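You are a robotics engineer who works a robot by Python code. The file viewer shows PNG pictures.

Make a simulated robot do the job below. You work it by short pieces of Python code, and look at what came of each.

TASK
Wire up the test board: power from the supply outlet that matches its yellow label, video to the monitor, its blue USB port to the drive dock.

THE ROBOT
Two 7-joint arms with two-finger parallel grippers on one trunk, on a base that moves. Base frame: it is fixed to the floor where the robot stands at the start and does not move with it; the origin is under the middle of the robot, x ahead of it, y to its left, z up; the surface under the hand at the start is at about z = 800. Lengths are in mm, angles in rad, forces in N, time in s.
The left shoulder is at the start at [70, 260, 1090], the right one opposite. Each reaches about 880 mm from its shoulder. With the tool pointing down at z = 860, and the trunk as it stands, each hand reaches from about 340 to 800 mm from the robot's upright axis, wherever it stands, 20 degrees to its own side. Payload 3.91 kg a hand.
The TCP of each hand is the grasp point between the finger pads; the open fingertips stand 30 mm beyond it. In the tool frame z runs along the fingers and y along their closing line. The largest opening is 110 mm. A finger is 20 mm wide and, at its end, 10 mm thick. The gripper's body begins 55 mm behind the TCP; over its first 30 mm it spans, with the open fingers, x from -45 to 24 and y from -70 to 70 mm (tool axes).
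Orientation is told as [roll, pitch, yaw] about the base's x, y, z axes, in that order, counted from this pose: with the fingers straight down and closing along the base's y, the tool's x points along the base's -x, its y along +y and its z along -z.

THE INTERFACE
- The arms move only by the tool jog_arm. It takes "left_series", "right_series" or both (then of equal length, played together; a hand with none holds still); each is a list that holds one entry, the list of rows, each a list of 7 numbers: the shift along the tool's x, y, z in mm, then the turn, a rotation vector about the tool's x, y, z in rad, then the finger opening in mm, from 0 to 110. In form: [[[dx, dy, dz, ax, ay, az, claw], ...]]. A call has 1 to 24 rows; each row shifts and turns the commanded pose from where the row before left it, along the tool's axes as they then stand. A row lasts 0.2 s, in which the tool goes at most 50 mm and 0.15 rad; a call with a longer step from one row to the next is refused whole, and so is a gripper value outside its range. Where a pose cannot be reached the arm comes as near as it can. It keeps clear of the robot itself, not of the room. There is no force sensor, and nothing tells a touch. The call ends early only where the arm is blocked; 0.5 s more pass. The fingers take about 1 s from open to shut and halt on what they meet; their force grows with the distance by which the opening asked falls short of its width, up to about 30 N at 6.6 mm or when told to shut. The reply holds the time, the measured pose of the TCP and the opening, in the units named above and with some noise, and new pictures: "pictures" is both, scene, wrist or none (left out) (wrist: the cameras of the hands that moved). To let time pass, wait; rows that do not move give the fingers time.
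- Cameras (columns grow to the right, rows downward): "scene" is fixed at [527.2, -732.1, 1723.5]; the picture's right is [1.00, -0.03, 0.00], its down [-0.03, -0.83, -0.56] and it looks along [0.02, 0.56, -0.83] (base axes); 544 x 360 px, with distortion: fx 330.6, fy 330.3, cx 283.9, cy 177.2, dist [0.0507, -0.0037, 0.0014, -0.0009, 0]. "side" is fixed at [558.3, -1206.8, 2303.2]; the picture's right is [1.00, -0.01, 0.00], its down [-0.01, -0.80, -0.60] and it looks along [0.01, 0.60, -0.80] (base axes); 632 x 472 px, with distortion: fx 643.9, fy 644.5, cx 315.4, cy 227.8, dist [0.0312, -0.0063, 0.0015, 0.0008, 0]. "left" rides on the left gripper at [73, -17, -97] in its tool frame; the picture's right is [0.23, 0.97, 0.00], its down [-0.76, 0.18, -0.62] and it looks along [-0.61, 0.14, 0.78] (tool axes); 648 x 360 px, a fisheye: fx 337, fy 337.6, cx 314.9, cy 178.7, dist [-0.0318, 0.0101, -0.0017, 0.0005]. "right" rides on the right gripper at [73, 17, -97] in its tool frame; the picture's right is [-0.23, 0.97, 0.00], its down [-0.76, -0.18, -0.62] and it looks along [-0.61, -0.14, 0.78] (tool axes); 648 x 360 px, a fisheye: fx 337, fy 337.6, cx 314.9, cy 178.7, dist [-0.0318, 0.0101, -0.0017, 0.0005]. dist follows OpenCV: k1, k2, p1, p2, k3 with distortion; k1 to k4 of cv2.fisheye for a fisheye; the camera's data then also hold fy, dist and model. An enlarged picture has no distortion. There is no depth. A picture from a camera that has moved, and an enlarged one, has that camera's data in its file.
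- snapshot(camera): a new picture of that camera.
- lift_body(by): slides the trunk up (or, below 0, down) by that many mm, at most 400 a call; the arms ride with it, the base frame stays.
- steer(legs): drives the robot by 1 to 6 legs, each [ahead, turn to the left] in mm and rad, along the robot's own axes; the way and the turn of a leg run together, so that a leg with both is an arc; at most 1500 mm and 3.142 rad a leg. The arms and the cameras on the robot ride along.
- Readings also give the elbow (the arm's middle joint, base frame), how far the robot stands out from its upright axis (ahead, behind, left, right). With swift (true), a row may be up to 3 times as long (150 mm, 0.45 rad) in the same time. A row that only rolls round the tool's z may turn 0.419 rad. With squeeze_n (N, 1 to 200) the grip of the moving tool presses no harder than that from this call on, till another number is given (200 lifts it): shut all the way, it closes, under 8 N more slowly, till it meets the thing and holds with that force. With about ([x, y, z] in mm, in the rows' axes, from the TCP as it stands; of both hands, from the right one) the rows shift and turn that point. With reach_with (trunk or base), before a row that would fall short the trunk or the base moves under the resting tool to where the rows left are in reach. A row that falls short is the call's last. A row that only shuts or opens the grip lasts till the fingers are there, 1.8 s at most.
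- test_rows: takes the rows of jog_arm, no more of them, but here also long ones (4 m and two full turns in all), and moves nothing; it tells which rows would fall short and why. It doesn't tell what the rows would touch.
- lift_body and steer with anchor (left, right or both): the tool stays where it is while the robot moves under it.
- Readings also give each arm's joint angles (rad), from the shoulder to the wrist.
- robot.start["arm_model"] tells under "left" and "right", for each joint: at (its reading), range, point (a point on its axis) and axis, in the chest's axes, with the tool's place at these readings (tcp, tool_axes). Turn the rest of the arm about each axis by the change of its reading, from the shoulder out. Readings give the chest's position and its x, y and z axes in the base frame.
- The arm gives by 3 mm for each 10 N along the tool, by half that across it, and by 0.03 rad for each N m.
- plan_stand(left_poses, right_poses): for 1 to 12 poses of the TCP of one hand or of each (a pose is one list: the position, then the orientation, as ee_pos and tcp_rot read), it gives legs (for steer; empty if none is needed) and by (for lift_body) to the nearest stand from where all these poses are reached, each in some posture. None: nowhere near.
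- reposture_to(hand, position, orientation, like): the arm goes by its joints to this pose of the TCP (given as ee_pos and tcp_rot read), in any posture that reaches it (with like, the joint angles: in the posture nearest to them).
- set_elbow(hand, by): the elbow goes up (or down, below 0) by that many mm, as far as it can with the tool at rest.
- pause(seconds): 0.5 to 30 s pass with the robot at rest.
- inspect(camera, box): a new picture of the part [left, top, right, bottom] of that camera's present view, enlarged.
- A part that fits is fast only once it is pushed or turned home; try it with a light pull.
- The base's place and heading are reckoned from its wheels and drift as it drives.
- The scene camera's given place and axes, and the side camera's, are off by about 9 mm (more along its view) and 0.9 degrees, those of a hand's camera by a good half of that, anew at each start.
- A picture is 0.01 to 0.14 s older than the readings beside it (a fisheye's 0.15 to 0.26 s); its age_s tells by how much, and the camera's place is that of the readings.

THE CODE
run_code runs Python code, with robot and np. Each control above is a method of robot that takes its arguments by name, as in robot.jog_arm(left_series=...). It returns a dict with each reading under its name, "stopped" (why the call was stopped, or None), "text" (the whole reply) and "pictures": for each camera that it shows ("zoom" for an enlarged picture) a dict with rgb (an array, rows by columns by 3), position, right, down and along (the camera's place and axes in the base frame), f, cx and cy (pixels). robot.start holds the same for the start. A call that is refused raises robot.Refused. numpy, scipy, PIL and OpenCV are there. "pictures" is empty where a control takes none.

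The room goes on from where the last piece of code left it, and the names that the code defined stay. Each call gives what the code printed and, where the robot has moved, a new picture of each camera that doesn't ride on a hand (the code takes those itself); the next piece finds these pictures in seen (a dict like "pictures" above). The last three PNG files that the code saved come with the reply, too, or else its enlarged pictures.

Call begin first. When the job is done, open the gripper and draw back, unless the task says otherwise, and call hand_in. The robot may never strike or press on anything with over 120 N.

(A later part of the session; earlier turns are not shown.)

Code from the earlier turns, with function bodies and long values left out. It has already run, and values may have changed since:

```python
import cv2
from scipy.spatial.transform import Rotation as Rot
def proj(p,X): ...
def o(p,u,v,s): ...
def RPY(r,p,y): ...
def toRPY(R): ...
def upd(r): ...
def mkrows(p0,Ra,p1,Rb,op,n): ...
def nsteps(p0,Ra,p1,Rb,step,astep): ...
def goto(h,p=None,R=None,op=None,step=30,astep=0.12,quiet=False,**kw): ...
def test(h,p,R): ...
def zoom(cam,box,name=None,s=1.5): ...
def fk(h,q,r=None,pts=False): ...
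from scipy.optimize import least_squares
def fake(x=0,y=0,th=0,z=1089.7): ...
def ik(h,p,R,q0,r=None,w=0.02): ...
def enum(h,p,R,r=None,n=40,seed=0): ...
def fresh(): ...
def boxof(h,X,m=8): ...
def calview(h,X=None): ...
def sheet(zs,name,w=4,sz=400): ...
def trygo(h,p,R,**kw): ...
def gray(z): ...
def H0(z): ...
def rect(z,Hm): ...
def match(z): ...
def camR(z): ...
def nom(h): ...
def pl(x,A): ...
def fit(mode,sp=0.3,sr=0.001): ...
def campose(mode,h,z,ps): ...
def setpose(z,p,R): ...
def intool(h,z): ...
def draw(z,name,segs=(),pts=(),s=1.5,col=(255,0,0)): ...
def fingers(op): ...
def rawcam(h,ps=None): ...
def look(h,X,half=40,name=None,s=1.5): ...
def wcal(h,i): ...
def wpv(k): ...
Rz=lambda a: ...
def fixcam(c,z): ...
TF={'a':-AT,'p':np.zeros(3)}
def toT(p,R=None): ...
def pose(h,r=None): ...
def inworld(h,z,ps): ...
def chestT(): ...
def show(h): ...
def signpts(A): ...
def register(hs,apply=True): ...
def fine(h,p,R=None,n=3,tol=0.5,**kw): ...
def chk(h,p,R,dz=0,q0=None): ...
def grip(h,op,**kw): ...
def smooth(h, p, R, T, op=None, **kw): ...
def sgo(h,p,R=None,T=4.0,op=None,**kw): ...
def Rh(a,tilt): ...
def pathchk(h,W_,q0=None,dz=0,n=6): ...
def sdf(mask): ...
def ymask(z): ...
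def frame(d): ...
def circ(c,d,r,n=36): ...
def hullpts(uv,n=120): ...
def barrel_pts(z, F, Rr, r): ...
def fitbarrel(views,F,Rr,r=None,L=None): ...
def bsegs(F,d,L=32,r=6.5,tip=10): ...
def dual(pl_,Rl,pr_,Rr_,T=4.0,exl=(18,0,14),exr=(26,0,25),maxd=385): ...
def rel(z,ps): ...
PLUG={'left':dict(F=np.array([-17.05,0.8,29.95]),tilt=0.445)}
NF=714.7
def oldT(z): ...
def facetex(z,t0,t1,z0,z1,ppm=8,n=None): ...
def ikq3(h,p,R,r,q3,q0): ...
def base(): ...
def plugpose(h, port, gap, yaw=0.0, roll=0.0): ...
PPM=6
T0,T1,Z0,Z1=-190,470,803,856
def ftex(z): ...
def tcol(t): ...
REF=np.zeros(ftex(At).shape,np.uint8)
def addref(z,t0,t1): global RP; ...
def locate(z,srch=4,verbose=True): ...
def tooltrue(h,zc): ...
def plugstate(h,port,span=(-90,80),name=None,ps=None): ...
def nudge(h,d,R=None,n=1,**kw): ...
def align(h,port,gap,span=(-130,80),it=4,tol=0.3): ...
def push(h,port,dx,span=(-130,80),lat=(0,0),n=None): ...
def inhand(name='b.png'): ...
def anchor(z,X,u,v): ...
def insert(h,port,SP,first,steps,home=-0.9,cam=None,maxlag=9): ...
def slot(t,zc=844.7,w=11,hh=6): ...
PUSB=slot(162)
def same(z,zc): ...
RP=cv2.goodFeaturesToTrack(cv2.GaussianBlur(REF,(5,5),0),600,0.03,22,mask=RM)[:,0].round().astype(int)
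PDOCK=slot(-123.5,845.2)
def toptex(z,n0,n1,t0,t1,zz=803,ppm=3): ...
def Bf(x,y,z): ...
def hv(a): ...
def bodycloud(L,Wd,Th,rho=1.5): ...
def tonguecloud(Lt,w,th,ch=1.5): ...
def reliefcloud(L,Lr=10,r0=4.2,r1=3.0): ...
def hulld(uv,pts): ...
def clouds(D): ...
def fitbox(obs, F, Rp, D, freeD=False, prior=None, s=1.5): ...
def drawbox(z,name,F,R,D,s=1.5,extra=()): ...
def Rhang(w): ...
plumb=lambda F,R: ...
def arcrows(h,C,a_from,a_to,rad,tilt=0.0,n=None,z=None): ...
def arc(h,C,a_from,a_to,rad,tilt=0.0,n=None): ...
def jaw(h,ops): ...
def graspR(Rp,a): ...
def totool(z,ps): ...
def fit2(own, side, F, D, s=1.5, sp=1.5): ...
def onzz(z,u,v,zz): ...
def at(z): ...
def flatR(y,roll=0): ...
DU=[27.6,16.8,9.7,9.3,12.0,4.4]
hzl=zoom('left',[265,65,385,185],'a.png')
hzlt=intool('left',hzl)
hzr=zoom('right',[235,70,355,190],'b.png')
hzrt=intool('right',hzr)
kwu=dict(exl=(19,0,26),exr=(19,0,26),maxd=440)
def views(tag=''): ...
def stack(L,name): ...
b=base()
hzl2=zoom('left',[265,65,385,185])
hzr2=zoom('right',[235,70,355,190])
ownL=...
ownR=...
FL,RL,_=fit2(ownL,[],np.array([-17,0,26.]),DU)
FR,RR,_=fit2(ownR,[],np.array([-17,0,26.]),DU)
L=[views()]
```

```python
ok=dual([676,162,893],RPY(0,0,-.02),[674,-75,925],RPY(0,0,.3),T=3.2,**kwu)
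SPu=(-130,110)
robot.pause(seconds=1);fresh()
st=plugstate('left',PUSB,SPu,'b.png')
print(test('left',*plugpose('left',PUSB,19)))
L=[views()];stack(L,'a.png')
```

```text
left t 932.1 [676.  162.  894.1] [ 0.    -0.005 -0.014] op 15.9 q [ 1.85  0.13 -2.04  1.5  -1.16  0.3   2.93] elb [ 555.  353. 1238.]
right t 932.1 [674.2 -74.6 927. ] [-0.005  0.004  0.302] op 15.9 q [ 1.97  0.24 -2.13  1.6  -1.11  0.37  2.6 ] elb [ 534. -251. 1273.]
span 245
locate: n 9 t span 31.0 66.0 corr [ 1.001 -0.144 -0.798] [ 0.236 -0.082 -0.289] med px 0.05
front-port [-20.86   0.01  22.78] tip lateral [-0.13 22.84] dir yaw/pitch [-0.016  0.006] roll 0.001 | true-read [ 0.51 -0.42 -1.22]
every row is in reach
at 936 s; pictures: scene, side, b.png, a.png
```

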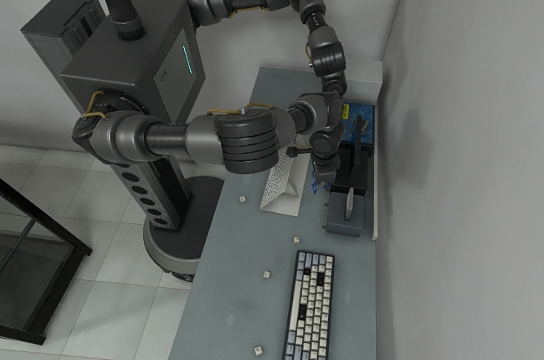

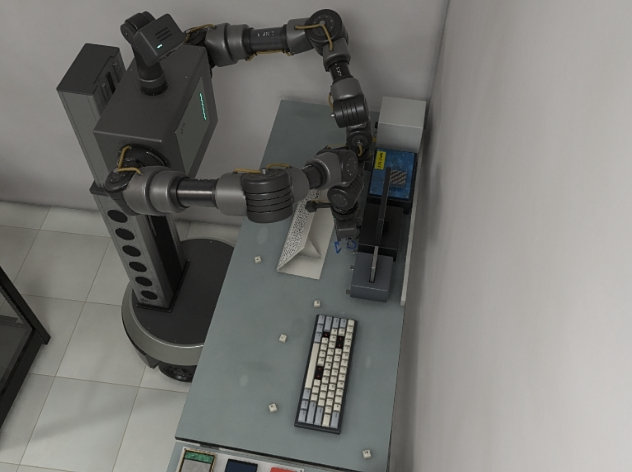

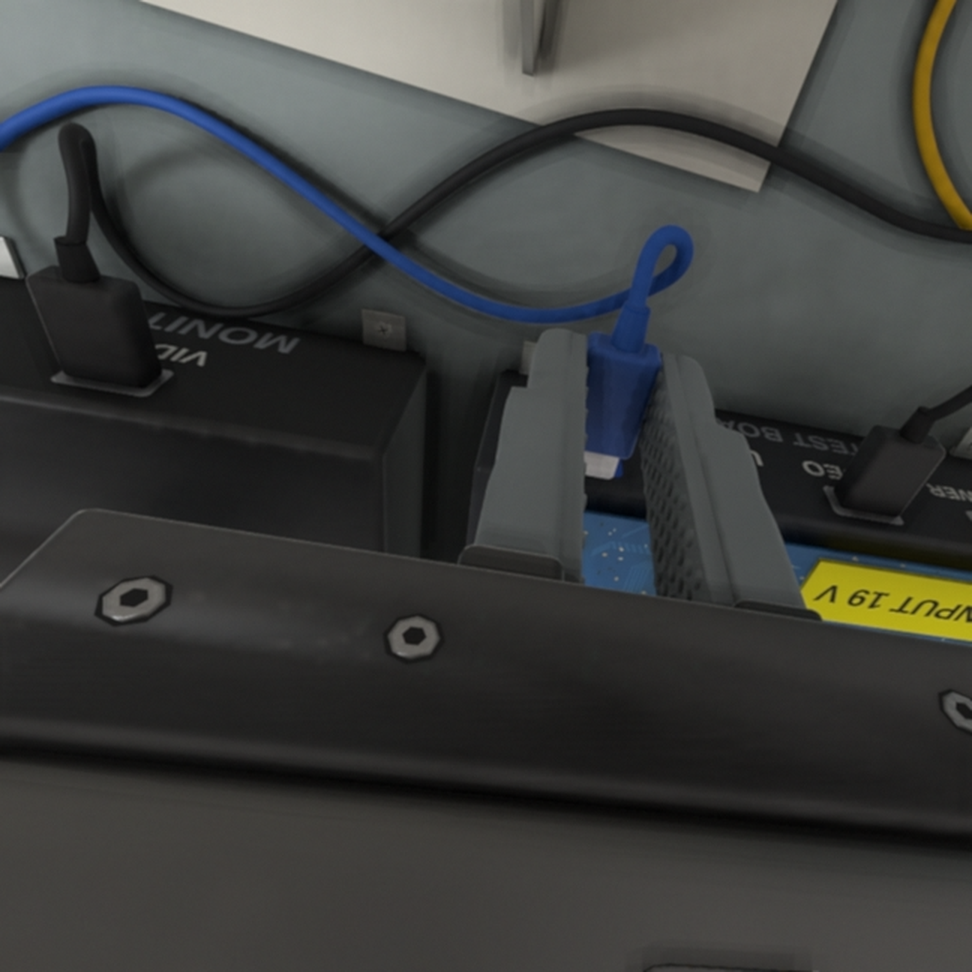

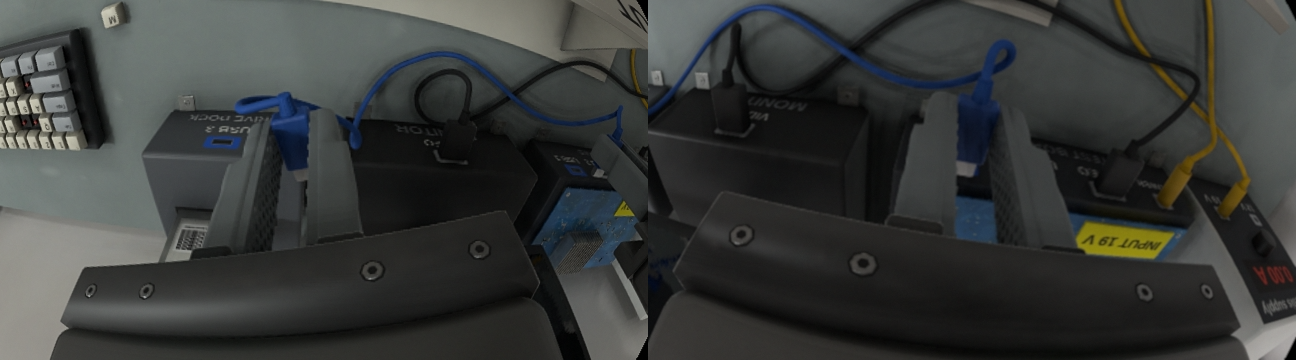

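```python
def locate2(zs,srch=4,thr=0.88):
    z0=zs[0];x=np.zeros(6)
    def cam(z,x): return setpose(z,z0['position']+x[:3],Rot.from_rotvec(x[3:]).as_matrix()@camR(z0))
    for it,s in enumerate((int(srch*PPM),5)):
        ob=[]
        for zz in zs:
            z=cam(zz,x);im=np.pad(ftex(z),60);A=[];B=[]
            for u,v in RP:
                T=REF[v-24:v+25,u-24:u+25];S=im[60+v-24-s:60+v+25+s,60+u-24-s:60+u+25+s]
                if S.std()<3: continue
                c=cv2.matchTemplate(S,T,cv2.TM_CCOEFF_NORMED);j,i=np.unravel_index(c.argmax(),c.shape)
                if c[j,i]>thr and 0<i<2*s and 0<j<2*s:
                    dx=0.5*(c[j,i-1]-c[j,i+1])/(c[j,i-1]-2*c[j,i]+c[j,i+1]);dy=0.5*(c[j-1,i]-c[j+1,i])/(c[j-1,i]-2*c[j,i]+c[j+1,i])
                    A.append([NF,T1-u/PPM,Z1-v/PPM]);B.append([NF,T1-(u+i-s+dx)/PPM,Z1-(v+j-s+dy)/PPM])
            if A: A=np.array(A);ob.append((zz,A,proj(z,np.array(B))))
        if sum(len(a[1]) for a in ob)<4: print('too few');return None
        f=lambda x:np.r_[np.concatenate([(proj(cam(zz,x),A)-uv).ravel()/0.3*(900/zz['f']) for zz,A,uv in ob]),x[:3]/3,x[3:5]/0.0012,x[5]/0.003]
        so=least_squares(f,x,loss='soft_l1',x_scale=[1,1,1,.003,.003,.003]);x=so.x
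    print('locate:',[(len(A),A[:,1].min().round(),A[:,1].max().round()) for _,A,_ in ob],'corr',x[:3],x[3:]*1000,'med',np.median(abs(so.fun[:-6]*0.3)).round(2))
    return cam(z0,x)
plugstate_old=plugstate
def plugstate(h,port,span=(-90,80),name=None,ps=None):
    spans=span if isinstance(span[0],(tuple,list)) else [span]
    zs=[look(h,[[NF,port[1]+a,zq] for a in sp for zq in(812,855)]) for sp in spans]
    if name: sheet(zs,name,len(zs),600)
    zc=locate2(zs)
    if zc is None: return None
    p,R=tooltrue(h,zc);P=PLUG[h];d=R@[-np.cos(P['tilt']),0,np.sin(P['tilt'])];F=p+R@P['F']
    e=F-port;tip=e+d*9
    print('front-port',e.round(2),'tip lateral',tip[1:].round(2),'dir yaw/pitch',np.round([d[1],d[2]],3),'roll',R[2,1].round(3),'| true-read',(p-pose(h)[0]).round(2))
    return dict(e=e,tip=tip,d=d,p=p,R=R,z=zc)
SPu=[(-140,-70),(25,150)]
st=plugstate('left',PUSB,SPu,'a.png')
if st:
    st=align('left',PUSB,19,SPu,it=3);show('left')
    fresh();st=plugstate('left',PUSB,SPu,'a.png')
    zrr=look('right',[PUSB+[-25,0,0],PUSB+[0,0,0]],20,'b.png')
    hzl=zoom('left',[265,65,385,185],'c.png');hzlt=intool('left',hzl)
```

```text
locate: [(12, np.float64(31.0), np.float64(66.0)), (15, np.float64(246.0), np.float64(310.0))] corr [ 1.254 -0.024 -0.86 ] [-0.111  0.309 -1.478] med 0.07
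front-port [-20.67  -0.07  22.68] tip lateral [-0.23 22.74] dir yaw/pitch [-0.018  0.006] roll 0.0 | true-read [ 0.69 -0.37 -1.31]
locate: [(12, np.float64(31.0), np.float64(66.0)), (15, np.float64(246.0), np.float64(310.0))] corr [ 1.26  -0.027 -0.857] [-0.096  0.328 -1.469] med 0.08
front-port [-20.67  -0.07  22.68] tip lateral [-0.23 22.74] dir yaw/pitch [-0.018  0.006] roll 0.0 | true-read [ 0.7  -0.38 -1.31]
locate: [(12, np.float64(31.0), np.float64(66.0)), (18, np.float64(222.0), np.float64(310.0))] corr [ 1.339  0.012 -1.519] [-0.269  0.38  -2.458] med 0.08
front-port [-18.13  -1.73   0.48] tip lateral [-1.74  0.44] dir yaw/pitch [-0.    -0.004] roll -0.002 | true-read [ 1.7   0.1  -1.85]
locate: [(13, np.float64(25.0), np.float64(66.0)), (15, np.float64(246.0), np.float64(310.0))] corr [ 1.42  -0.406 -0.577] [-0.319  0.319 -3.209] med 0.09
front-port [-18.92   1.22  -0.37] tip lateral [ 1.21 -0.41] dir yaw/pitch [-0.001 -0.004] roll -0.002 | true-read [ 2.35 -0.52 -0.69]
locate: [(13, np.float64(25.0), np.float64(66.0)), (16, np.float64(246.0), np.float64(310.0))] corr [ 1.85   0.166 -0.846] [-0.405  0.42  -2.426] med 0.1
front-port [-19.74   0.93  -0.63] tip lateral [ 0.93 -0.67] dir yaw/pitch [-0.    -0.004] roll -0.002 | true-read [ 2.02  0.82 -0.55]
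left t 940.0 [676.  161.6 870.4] [-0.001  0.003  0.001] op 15.9 q [ 1.8   0.13 -2.05  1.47 -1.15  0.27  2.92] elb [ 557.  355. 1217.]
locate: [(13, np.float64(25.0), np.float64(66.0)), (16, np.float64(246.0), np.float64(310.0))] corr [ 1.866  0.199 -0.842] [-0.394  0.39  -2.455] med 0.1
front-port [-19.72   0.97  -0.62] tip lateral [ 0.96 -0.66] dir yaw/pitch [-0.    -0.004] roll -0.002 | true-read [ 2.04  0.85 -0.54]
at 941 s; pictures: scene, side, a.png, b.png, c.png
```

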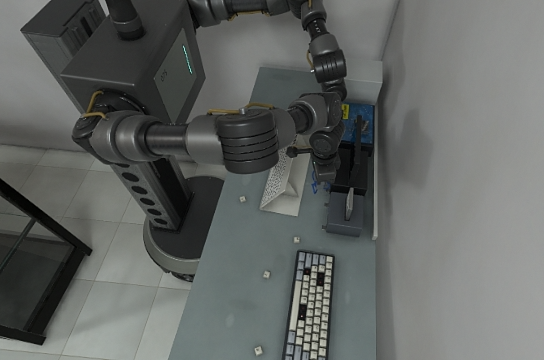

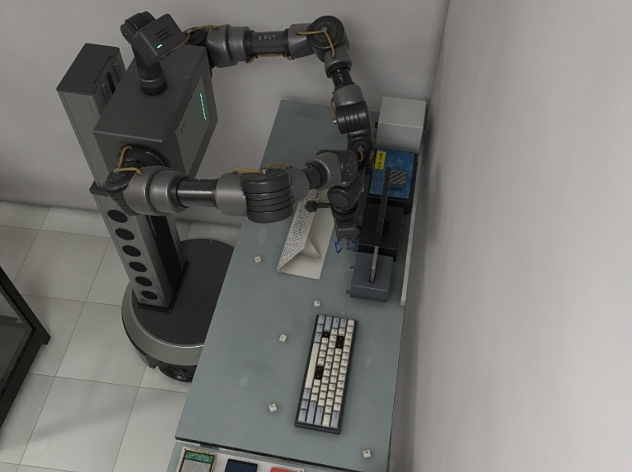

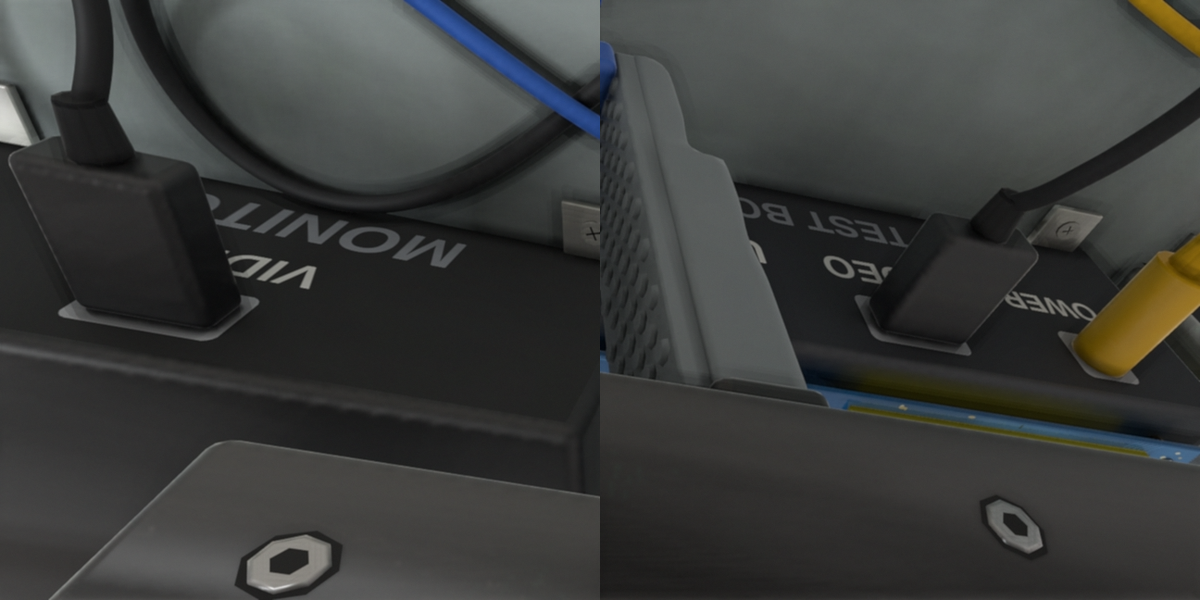

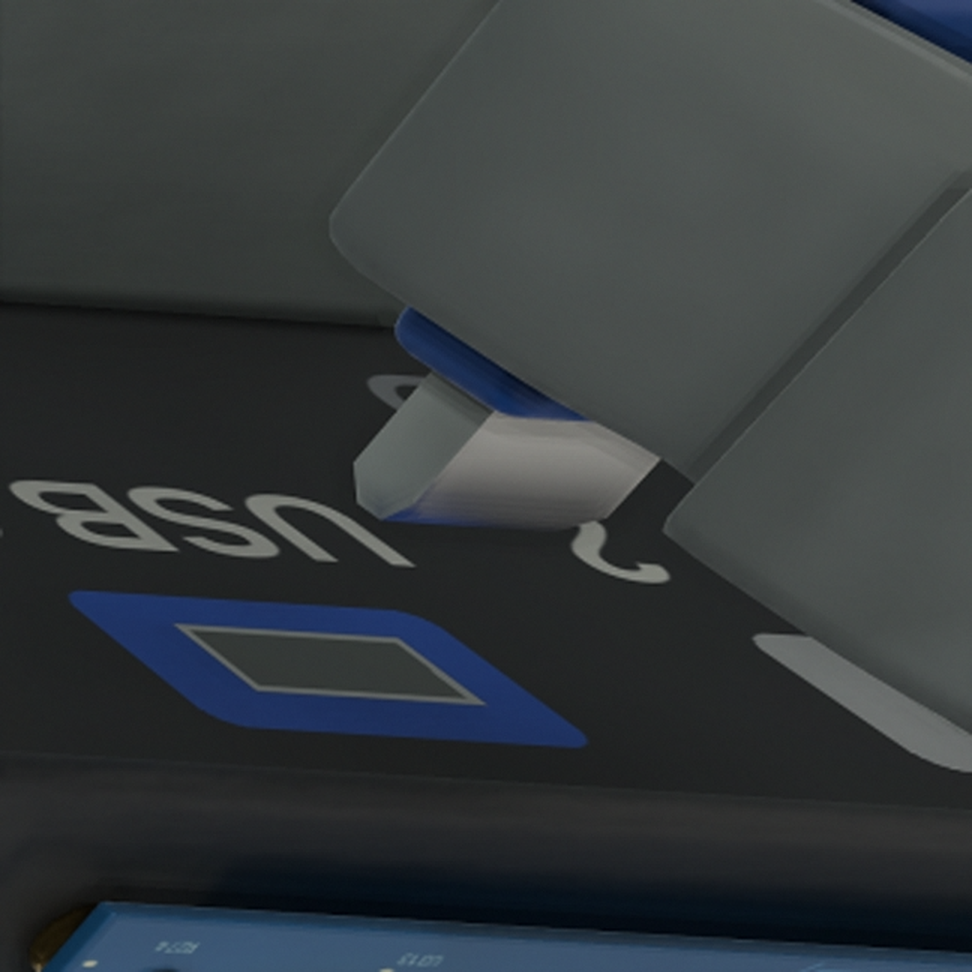

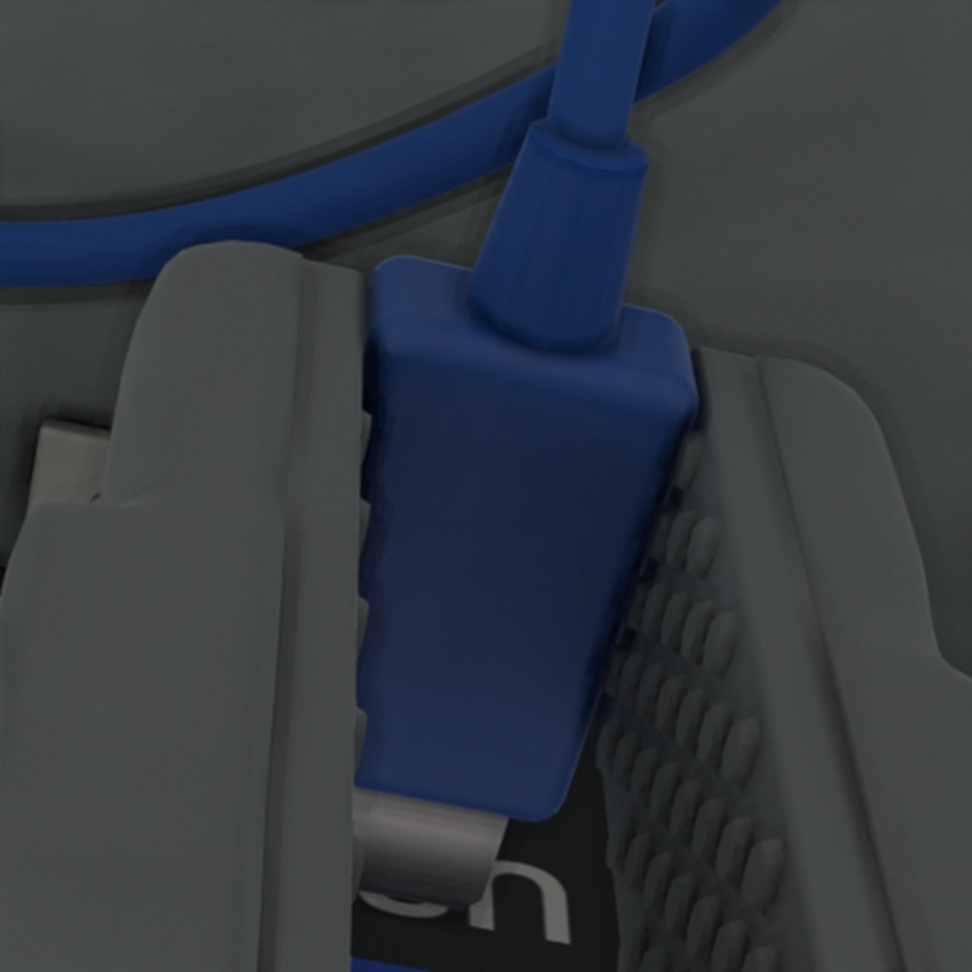

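```python
za=anchor(zrr,PUSB,(329+.5)/1.5-.5,(664+.5)/1.5-.5)
print((proj(za,PUSB+np.array([[0,a*6.55,b*2.65] for a,b in((-1,-1),(1,-1),(1,1),(-1,1))]))+.5)*1.5-.5)
zt=rel(za,(st['p'],st['R']))
sideL=[(zt,'t',[(428,373),(390,419),(354,461),(356,497),(381,519),(480,526),(570,529),(604,517),(632,488),(657,460)]),(zt,'b',[(408,308),(396,330),(403,348),(425,366)])]
ownL=[(hzlt,'b',[(400,255),(440,262),(465,268),(630,305),(665,314),(684,335),(696,395),(690,425),(600,700),(566,800),(540,820),(450,805),(370,791),(373,275)]),
      (hzlt,'t',[(507,828),(495,865),(484,895),(466,906),(415,898),(365,889)])]
FL,RL,off=fit2(ownL,sideL,np.array([-17,0,26.]),DU,sp=0.15)
drawbox(zt,'a.png',FL+off,RL,DU);drawbox(hzlt,'b.png',FL,RL,DU)
```

```text
cam shift [ 0.69  -0.812 -0.585]
[[195.575 631.87 ]
 [396.96  645.287]
 [464.625 696.66 ]
 [259.642 683.098]]
F [-16.93   0.63  25.84] dir [-1.     0.001  0.001] wide [ 0.001  1.    -0.006] off [-0.12 -0.17  0.1 ] rms 0.148 sd [0.169 0.082 0.266 0.007 0.008 0.003]
at 941 s; pictures: a.png, b.png
```

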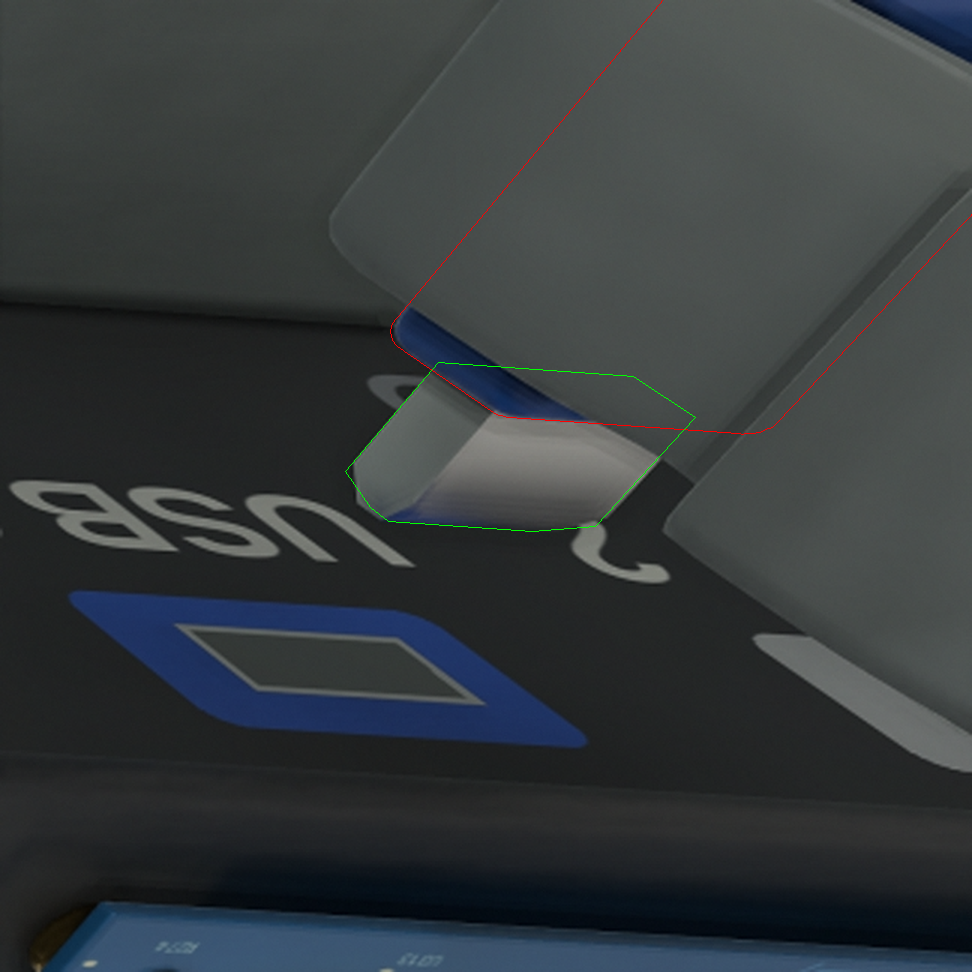

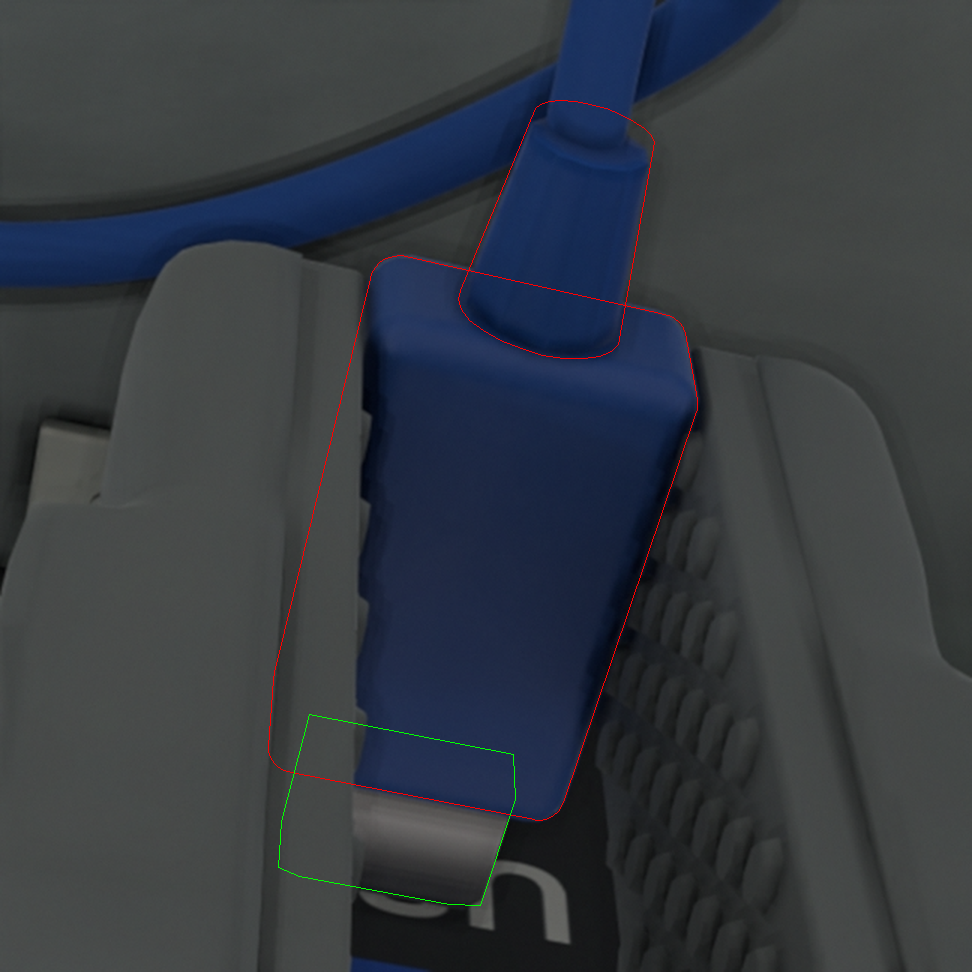

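```python
PLUG['left']=dict(F=np.array([-16.95,0.55,25.9]),tilt=0.0)
st=align('left',PUSB,13,SPu,it=5,tol=0.3);show('left')
if np.abs(st['tip'][1:]).max()<0.45:
    st,lag=insert('left',PUSB,SPu,5.5,[3,3,2.5,2,2,2],cam='right')
```

```text
locate: [(13, np.float64(25.0), np.float64(66.0)), (15, np.float64(246.0), np.float64(310.0))] corr [ 1.86   0.188 -0.874] [-0.45   0.379 -2.495] med 0.09
front-port [-19.83   0.82  -0.67] tip lateral [ 0.82 -0.71] dir yaw/pitch [-0.001 -0.004] roll -0.002 | true-read [ 2.04  0.83 -0.62]
locate: [(12, np.float64(31.0), np.float64(66.0)), (19, np.float64(218.0), np.float64(310.0))] corr [ 1.141 -0.327 -1.099] [-0.826  0.772 -2.439] med 0.1
front-port [-13.46  -0.78  -0.36] tip lateral [-0.78 -0.4 ] dir yaw/pitch [-0.001 -0.004] roll -0.001 | true-read [ 0.97  0.69 -1.32]
locate: [(12, np.float64(31.0), np.float64(66.0)), (17, np.float64(222.0), np.float64(310.0))] corr [ 1.111 -0.268 -1.251] [-0.475  0.465 -2.717] med 0.09
front-port [-13.41   0.27   0.46] tip lateral [0.27 0.42] dir yaw/pitch [-0.    -0.004] roll -0.001 | true-read [ 0.91  0.29 -0.49]
locate: [(13, np.float64(25.0), np.float64(66.0)), (18, np.float64(218.0), np.float64(310.0))] corr [ 1.726 -0.672 -0.659] [-0.662  0.403 -2.315] med 0.09
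front-port [-11.87   0.37  -0.09] tip lateral [ 0.37 -0.12] dir yaw/pitch [-0.    -0.004] roll -0.001 | true-read [ 2.02 -1.03 -1.14]
locate: [(12, np.float64(31.0), np.float64(66.0)), (18, np.float64(218.0), np.float64(310.0))] corr [ 1.54   0.205 -0.796] [ 0.13   0.323 -3.307] med 0.09
front-port [-13.45  -1.09   0.5 ] tip lateral [-1.09  0.46] dir yaw/pitch [-0.001 -0.004] roll -0.001 | true-read [ 1.28  0.95 -0.75]
locate: [(13, np.float64(25.0), np.float64(66.0)), (17, np.float64(222.0), np.float64(310.0))] corr [ 1.002 -0.332 -1.736] [-0.091  0.622 -2.393] med 0.1
front-port [-13.34   0.52   0.11] tip lateral [0.51 0.07] dir yaw/pitch [-0.001 -0.004] roll -0.001 | true-read [ 0.87 -0.5  -2.35]
left t 947.0 [683.6 162.6 873. ] [-0.001  0.003  0.001] op 15.9 q [ 1.8   0.12 -2.05  1.44 -1.15  0.29  2.9 ] elb [ 558.  348. 1219.]
at 947 s; pictures: scene, side, 1302_zoom.png, 1305_zoom.png, 1306_zoom.png
```

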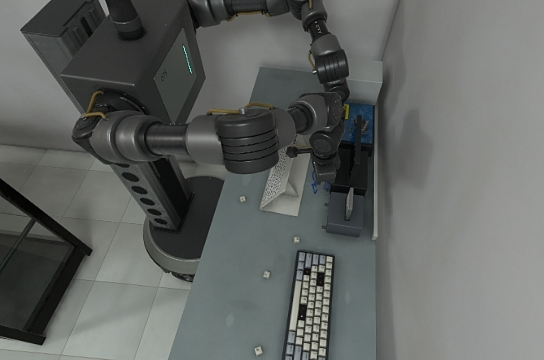

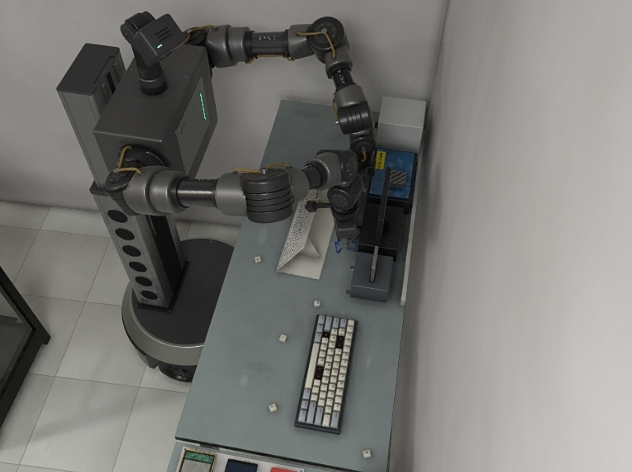

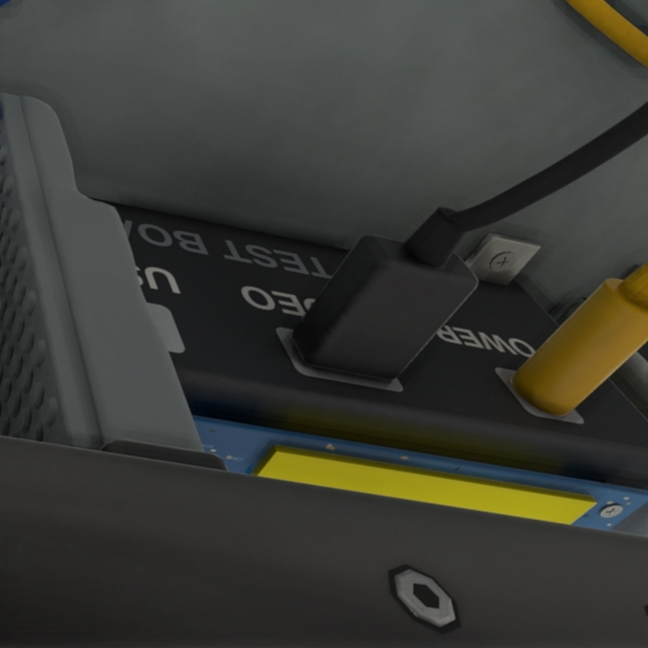

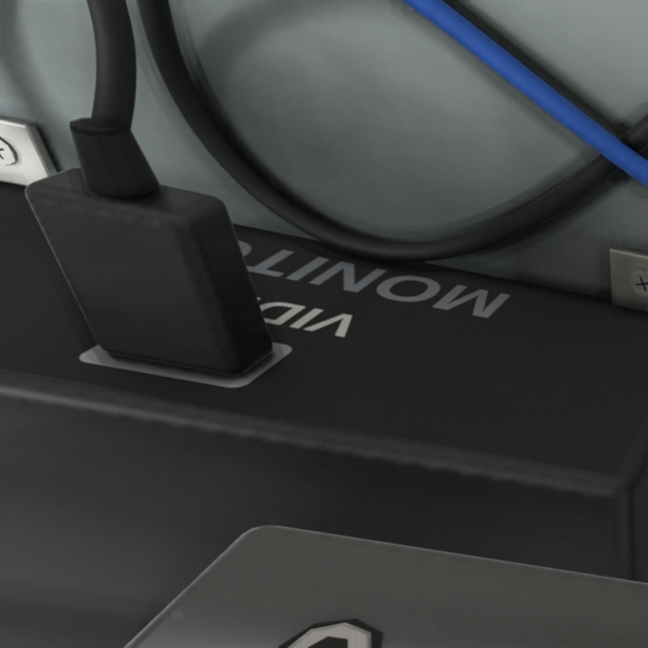

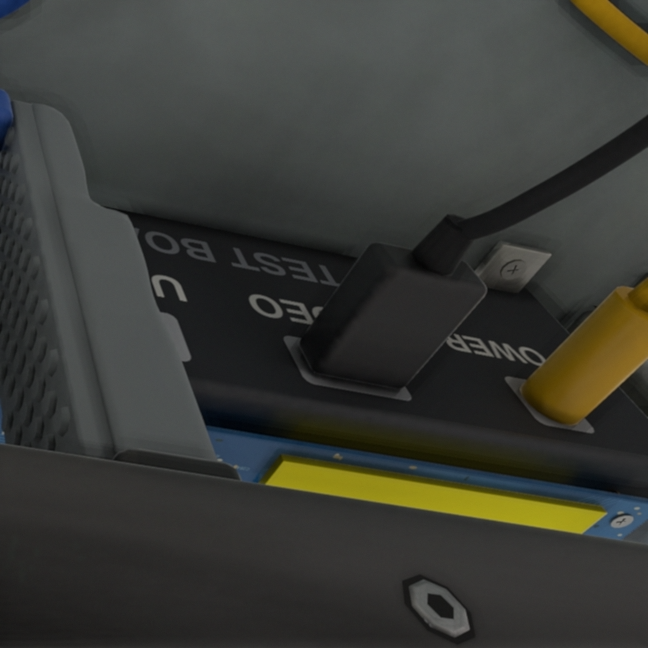

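```python
st=push('left',PUSB,3,SPu,lat=(-0.4,0))
if np.abs(st['tip'][1:]).max()<0.8:
    st,lag=insert('left',PUSB,SPu,3.5,[3,3,2.5,2,2,2,1.5],cam='right')
```

```text
locate: [(12, np.float64(31.0), np.float64(66.0)), (18, np.float64(218.0), np.float64(310.0))] corr [ 0.579 -0.144 -0.503] [-0.095  0.24  -3.326] med 0.08
front-port [-10.02  -0.3   -0.02] tip lateral [-0.3  -0.06] dir yaw/pitch [-0.001 -0.005] roll -0.001 | true-read [-0.16  0.15 -0.87]
locate: [(12, np.float64(31.0), np.float64(66.0)), (18, np.float64(218.0), np.float64(310.0))] corr [ 0.579 -0.147 -0.503] [-0.078  0.236 -3.319] med 0.08
front-port [-10.02  -0.3   -0.02] tip lateral [-0.31 -0.06] dir yaw/pitch [-0.001 -0.005] roll -0.001 | true-read [-0.16  0.15 -0.87]
locate: [(13, np.float64(25.0), np.float64(66.0)), (17, np.float64(218.0), np.float64(310.0))] corr [ 1.794 -0.143 -1.335] [-0.478  0.394 -2.458] med 0.09
front-port [-7.93  0.71 -0.3 ] tip lateral [ 0.71 -0.35] dir yaw/pitch [-0.    -0.005] roll -0.001 | true-read [ 1.41 -0.79 -1.23]
   pushed 3.5 lag 1.4
locate: [(12, np.float64(31.0), np.float64(66.0)), (20, np.float64(214.0), np.float64(310.0))] corr [ 1.24  -0.446 -0.516] [ 0.707 -0.135 -4.493] med 0.08
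front-port [-6.08  0.7  -0.27] tip lateral [ 0.69 -0.36] dir yaw/pitch [-0.001 -0.01 ] roll -0.002 | true-read [ 2.13 -1.13  0.07]
   pushed 6.5 lag 2.6
locate: [(12, np.float64(31.0), np.float64(66.0)), (23, np.float64(213.0), np.float64(310.0))] corr [ 1.521 -0.544 -1.076] [ 0.607  0.35  -4.862] med 0.09
front-port [-5.1   0.42 -0.27] tip lateral [ 0.42 -0.37] dir yaw/pitch [ 0.    -0.011] roll 0.0 | true-read [ 1.66 -0.15 -1.41]
   pushed 9.5 lag 4.6
locate: [(12, np.float64(31.0), np.float64(66.0)), (23, np.float64(213.0), np.float64(310.0))] corr [ 1.153  0.268 -0.276] [ 1.288  0.618 -3.852] med 0.1
front-port [-3.89  0.35 -0.23] tip lateral [ 0.34 -0.37] dir yaw/pitch [-0.001 -0.016] roll -0.0 | true-read [0.49 0.54 0.51]
   pushed 12.0 lag 5.9
locate: [(12, np.float64(31.0), np.float64(66.0)), (23, np.float64(211.0), np.float64(310.0))] corr [ 1.101 -0.852 -0.493] [ 1.309  0.009 -2.984] med 0.09
front-port [-0.76  0.31 -0.3 ] tip lateral [ 0.3  -0.43] dir yaw/pitch [-0.001 -0.014] roll -0.0 | true-read [ 1.13  0.01 -0.59]
   pushed 14.0 lag 4.7
at 954 s; pictures: scene, side, a.png
```

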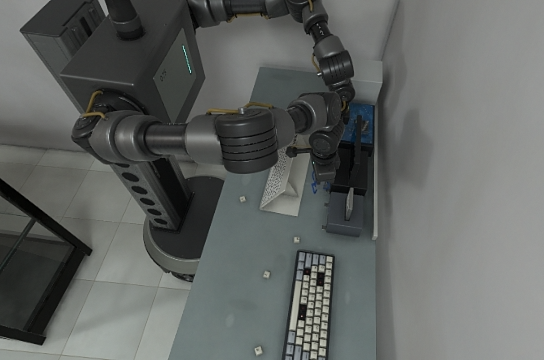

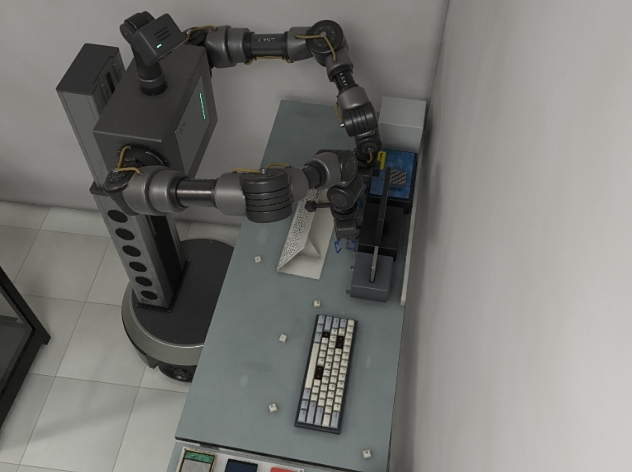

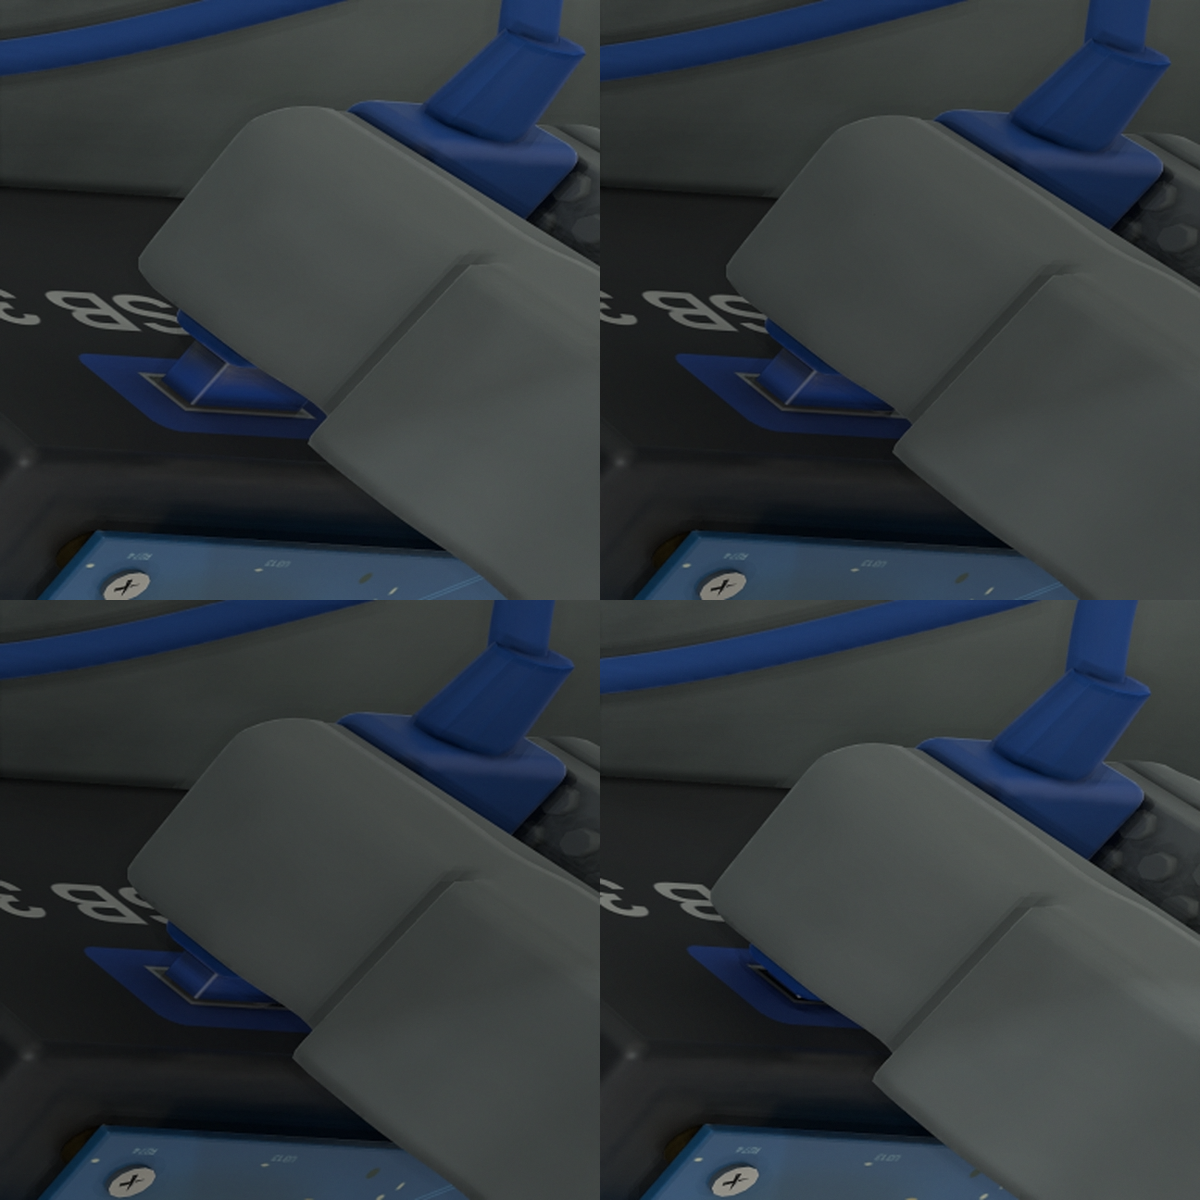

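```python
es=[-0.76];tot=14.0
for dx in (1.5,1.2,1.0):
    st=push('left',PUSB,dx,SPu);es.append(st['e'][0]);tot+=dx
    if es[-1]>0.1 and es[-1]-es[-2]<0.2: break
lag=tot-(es[-1]+10.02);print(es,'lag',lag)
za1=look('right',[PUSB+[-10,0,0]],22)
st=push('left',PUSB,-(lag+2.5),SPu)
za2=look('right',[PUSB+[-10,0,0]],22)
hz2=zoom('left',[265,65,385,185]);sheet([za1,za2,hzl,hz2],'a.png',2,600)
```

```text
locate: [(12, np.float64(31.0), np.float64(66.0)), (25, np.float64(208.0), np.float64(310.0))] corr [ 1.306 -0.3   -0.291] [ 0.575 -0.079 -3.409] med 0.08
front-port [ 0.3   0.25 -0.31] tip lateral [ 0.24 -0.45] dir yaw/pitch [-0.    -0.015] roll 0.0 | true-read [ 1.79 -0.98 -0.68]
locate: [(12, np.float64(31.0), np.float64(66.0)), (24, np.float64(208.0), np.float64(310.0))] corr [ 1.906 -0.788 -0.439] [ 0.612  0.682 -3.901] med 0.09
front-port [ 0.34  0.25 -0.28] tip lateral [ 0.25 -0.45] dir yaw/pitch [ 0.    -0.019] roll 0.002 | true-read [ 1.83 -1.05 -0.68]
[-0.76, np.float64(0.3041263326637136), np.float64(0.3419115979596654)] lag 6.338088402040334
locate: [(13, np.float64(25.0), np.float64(66.0)), (24, np.float64(208.0), np.float64(310.0))] corr [ 1.787 -0.456 -1.494] [ 0.45   0.136 -2.23 ] med 0.1
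front-port [ 0.34  0.26 -0.37] tip lateral [ 0.26 -0.34] dir yaw/pitch [-0.     0.003] roll -0.003 | true-read [ 1.87 -0.98 -0.75]
at 958 s; pictures: scene, side, a.png
```

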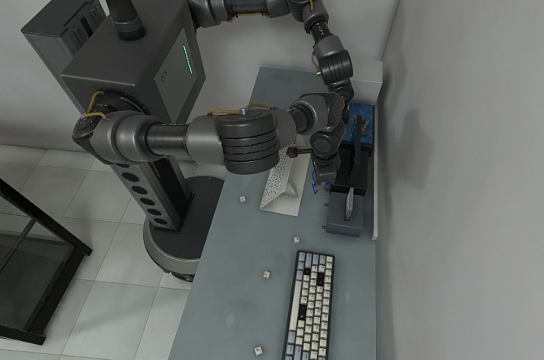

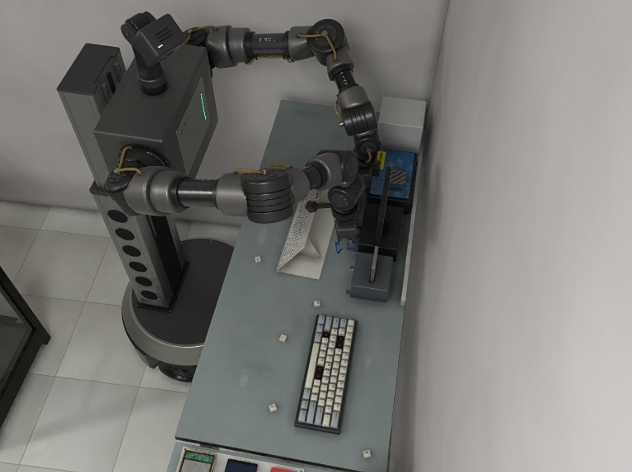

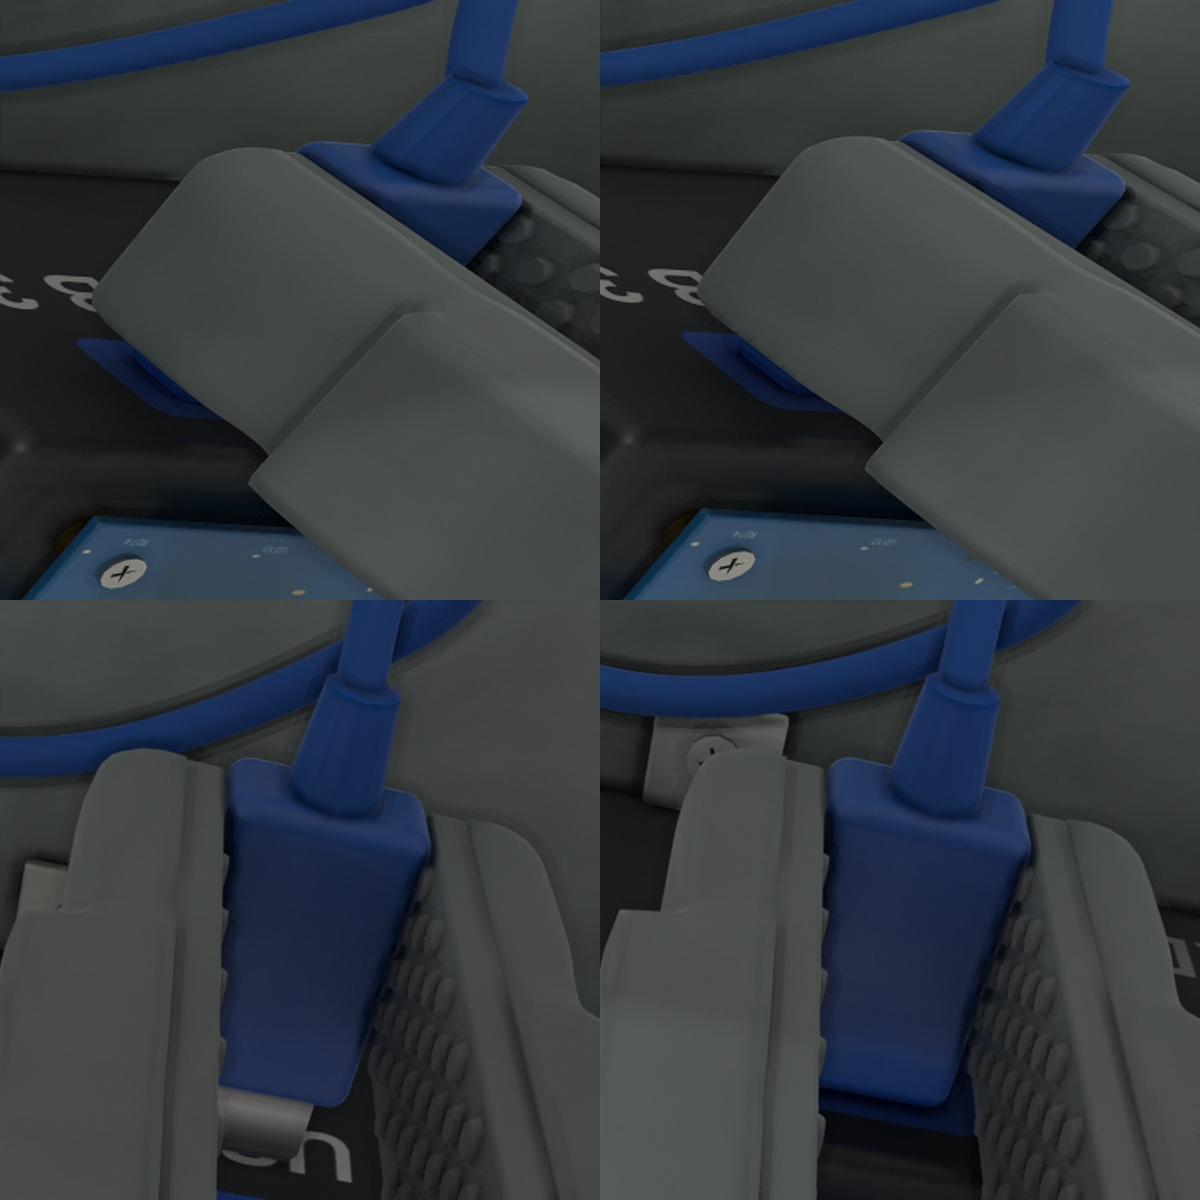

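```python
st=push('left',PUSB,2.2,SPu)
jaw('left',[18,21,24,27]);robot.pause(seconds=0.5);fresh()
nudge('left',[-2,0,25],n=4);nudge('left',[-10,0,30],n=3);fresh()
zu=look('left',[PUSB+[-35,0,0],PUSB],40,'c.png')
ok=dual([676,100,928],RPY(0,0,-.35),[674,-123.5,895],RPY(0,0,0),T=3.2,maxd=2000)
robot.pause(seconds=1);fresh()
SPd=[(-50,50),(110,200)]
st=plugstate('right',PDOCK,SPd,'b.png')
L=[views()];stack(L,'a.png')
```

```text
locate: [(12, np.float64(31.0), np.float64(66.0)), (23, np.float64(208.0), np.float64(310.0))] corr [ 1.405 -1.044 -0.568] [ 1.71   0.098 -3.898] med 0.09
front-port [ 0.31  0.25 -0.37] tip lateral [ 0.25 -0.38] dir yaw/pitch [ 0.    -0.001] roll -0.001 | true-read [ 1.87 -1.07 -0.67]
left t 967.8 [677.   99.2 926.8] [-0.004  0.004 -0.351] op 26.8 q [ 1.91 -0.03 -2.04  1.36 -1.16  0.43  2.63] elb [ 547.  290. 1258.]
right t 967.8 [ 673.8 -123.3  894.9] [0.003 0.    0.001] op 15.9 q [ 1.89  0.37 -2.1   1.63 -1.14  0.27  2.81] elb [ 529. -297. 1243.]
span 234
locate: [(6, np.float64(-104.0), np.float64(-89.0)), (12, np.float64(-0.0), np.float64(35.0))] corr [ 1.09   1.518 -1.648] [ 0.167  0.415 -4.615] med 0.03
front-port [-23.73   0.98  20.38] tip lateral [ 0.95 20.37] dir yaw/pitch [-0.004 -0.001] roll 0.003 | true-read [ 0.7   0.79 -1.91]
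at 971 s; pictures: scene, side, c.png, b.png, a.png
```

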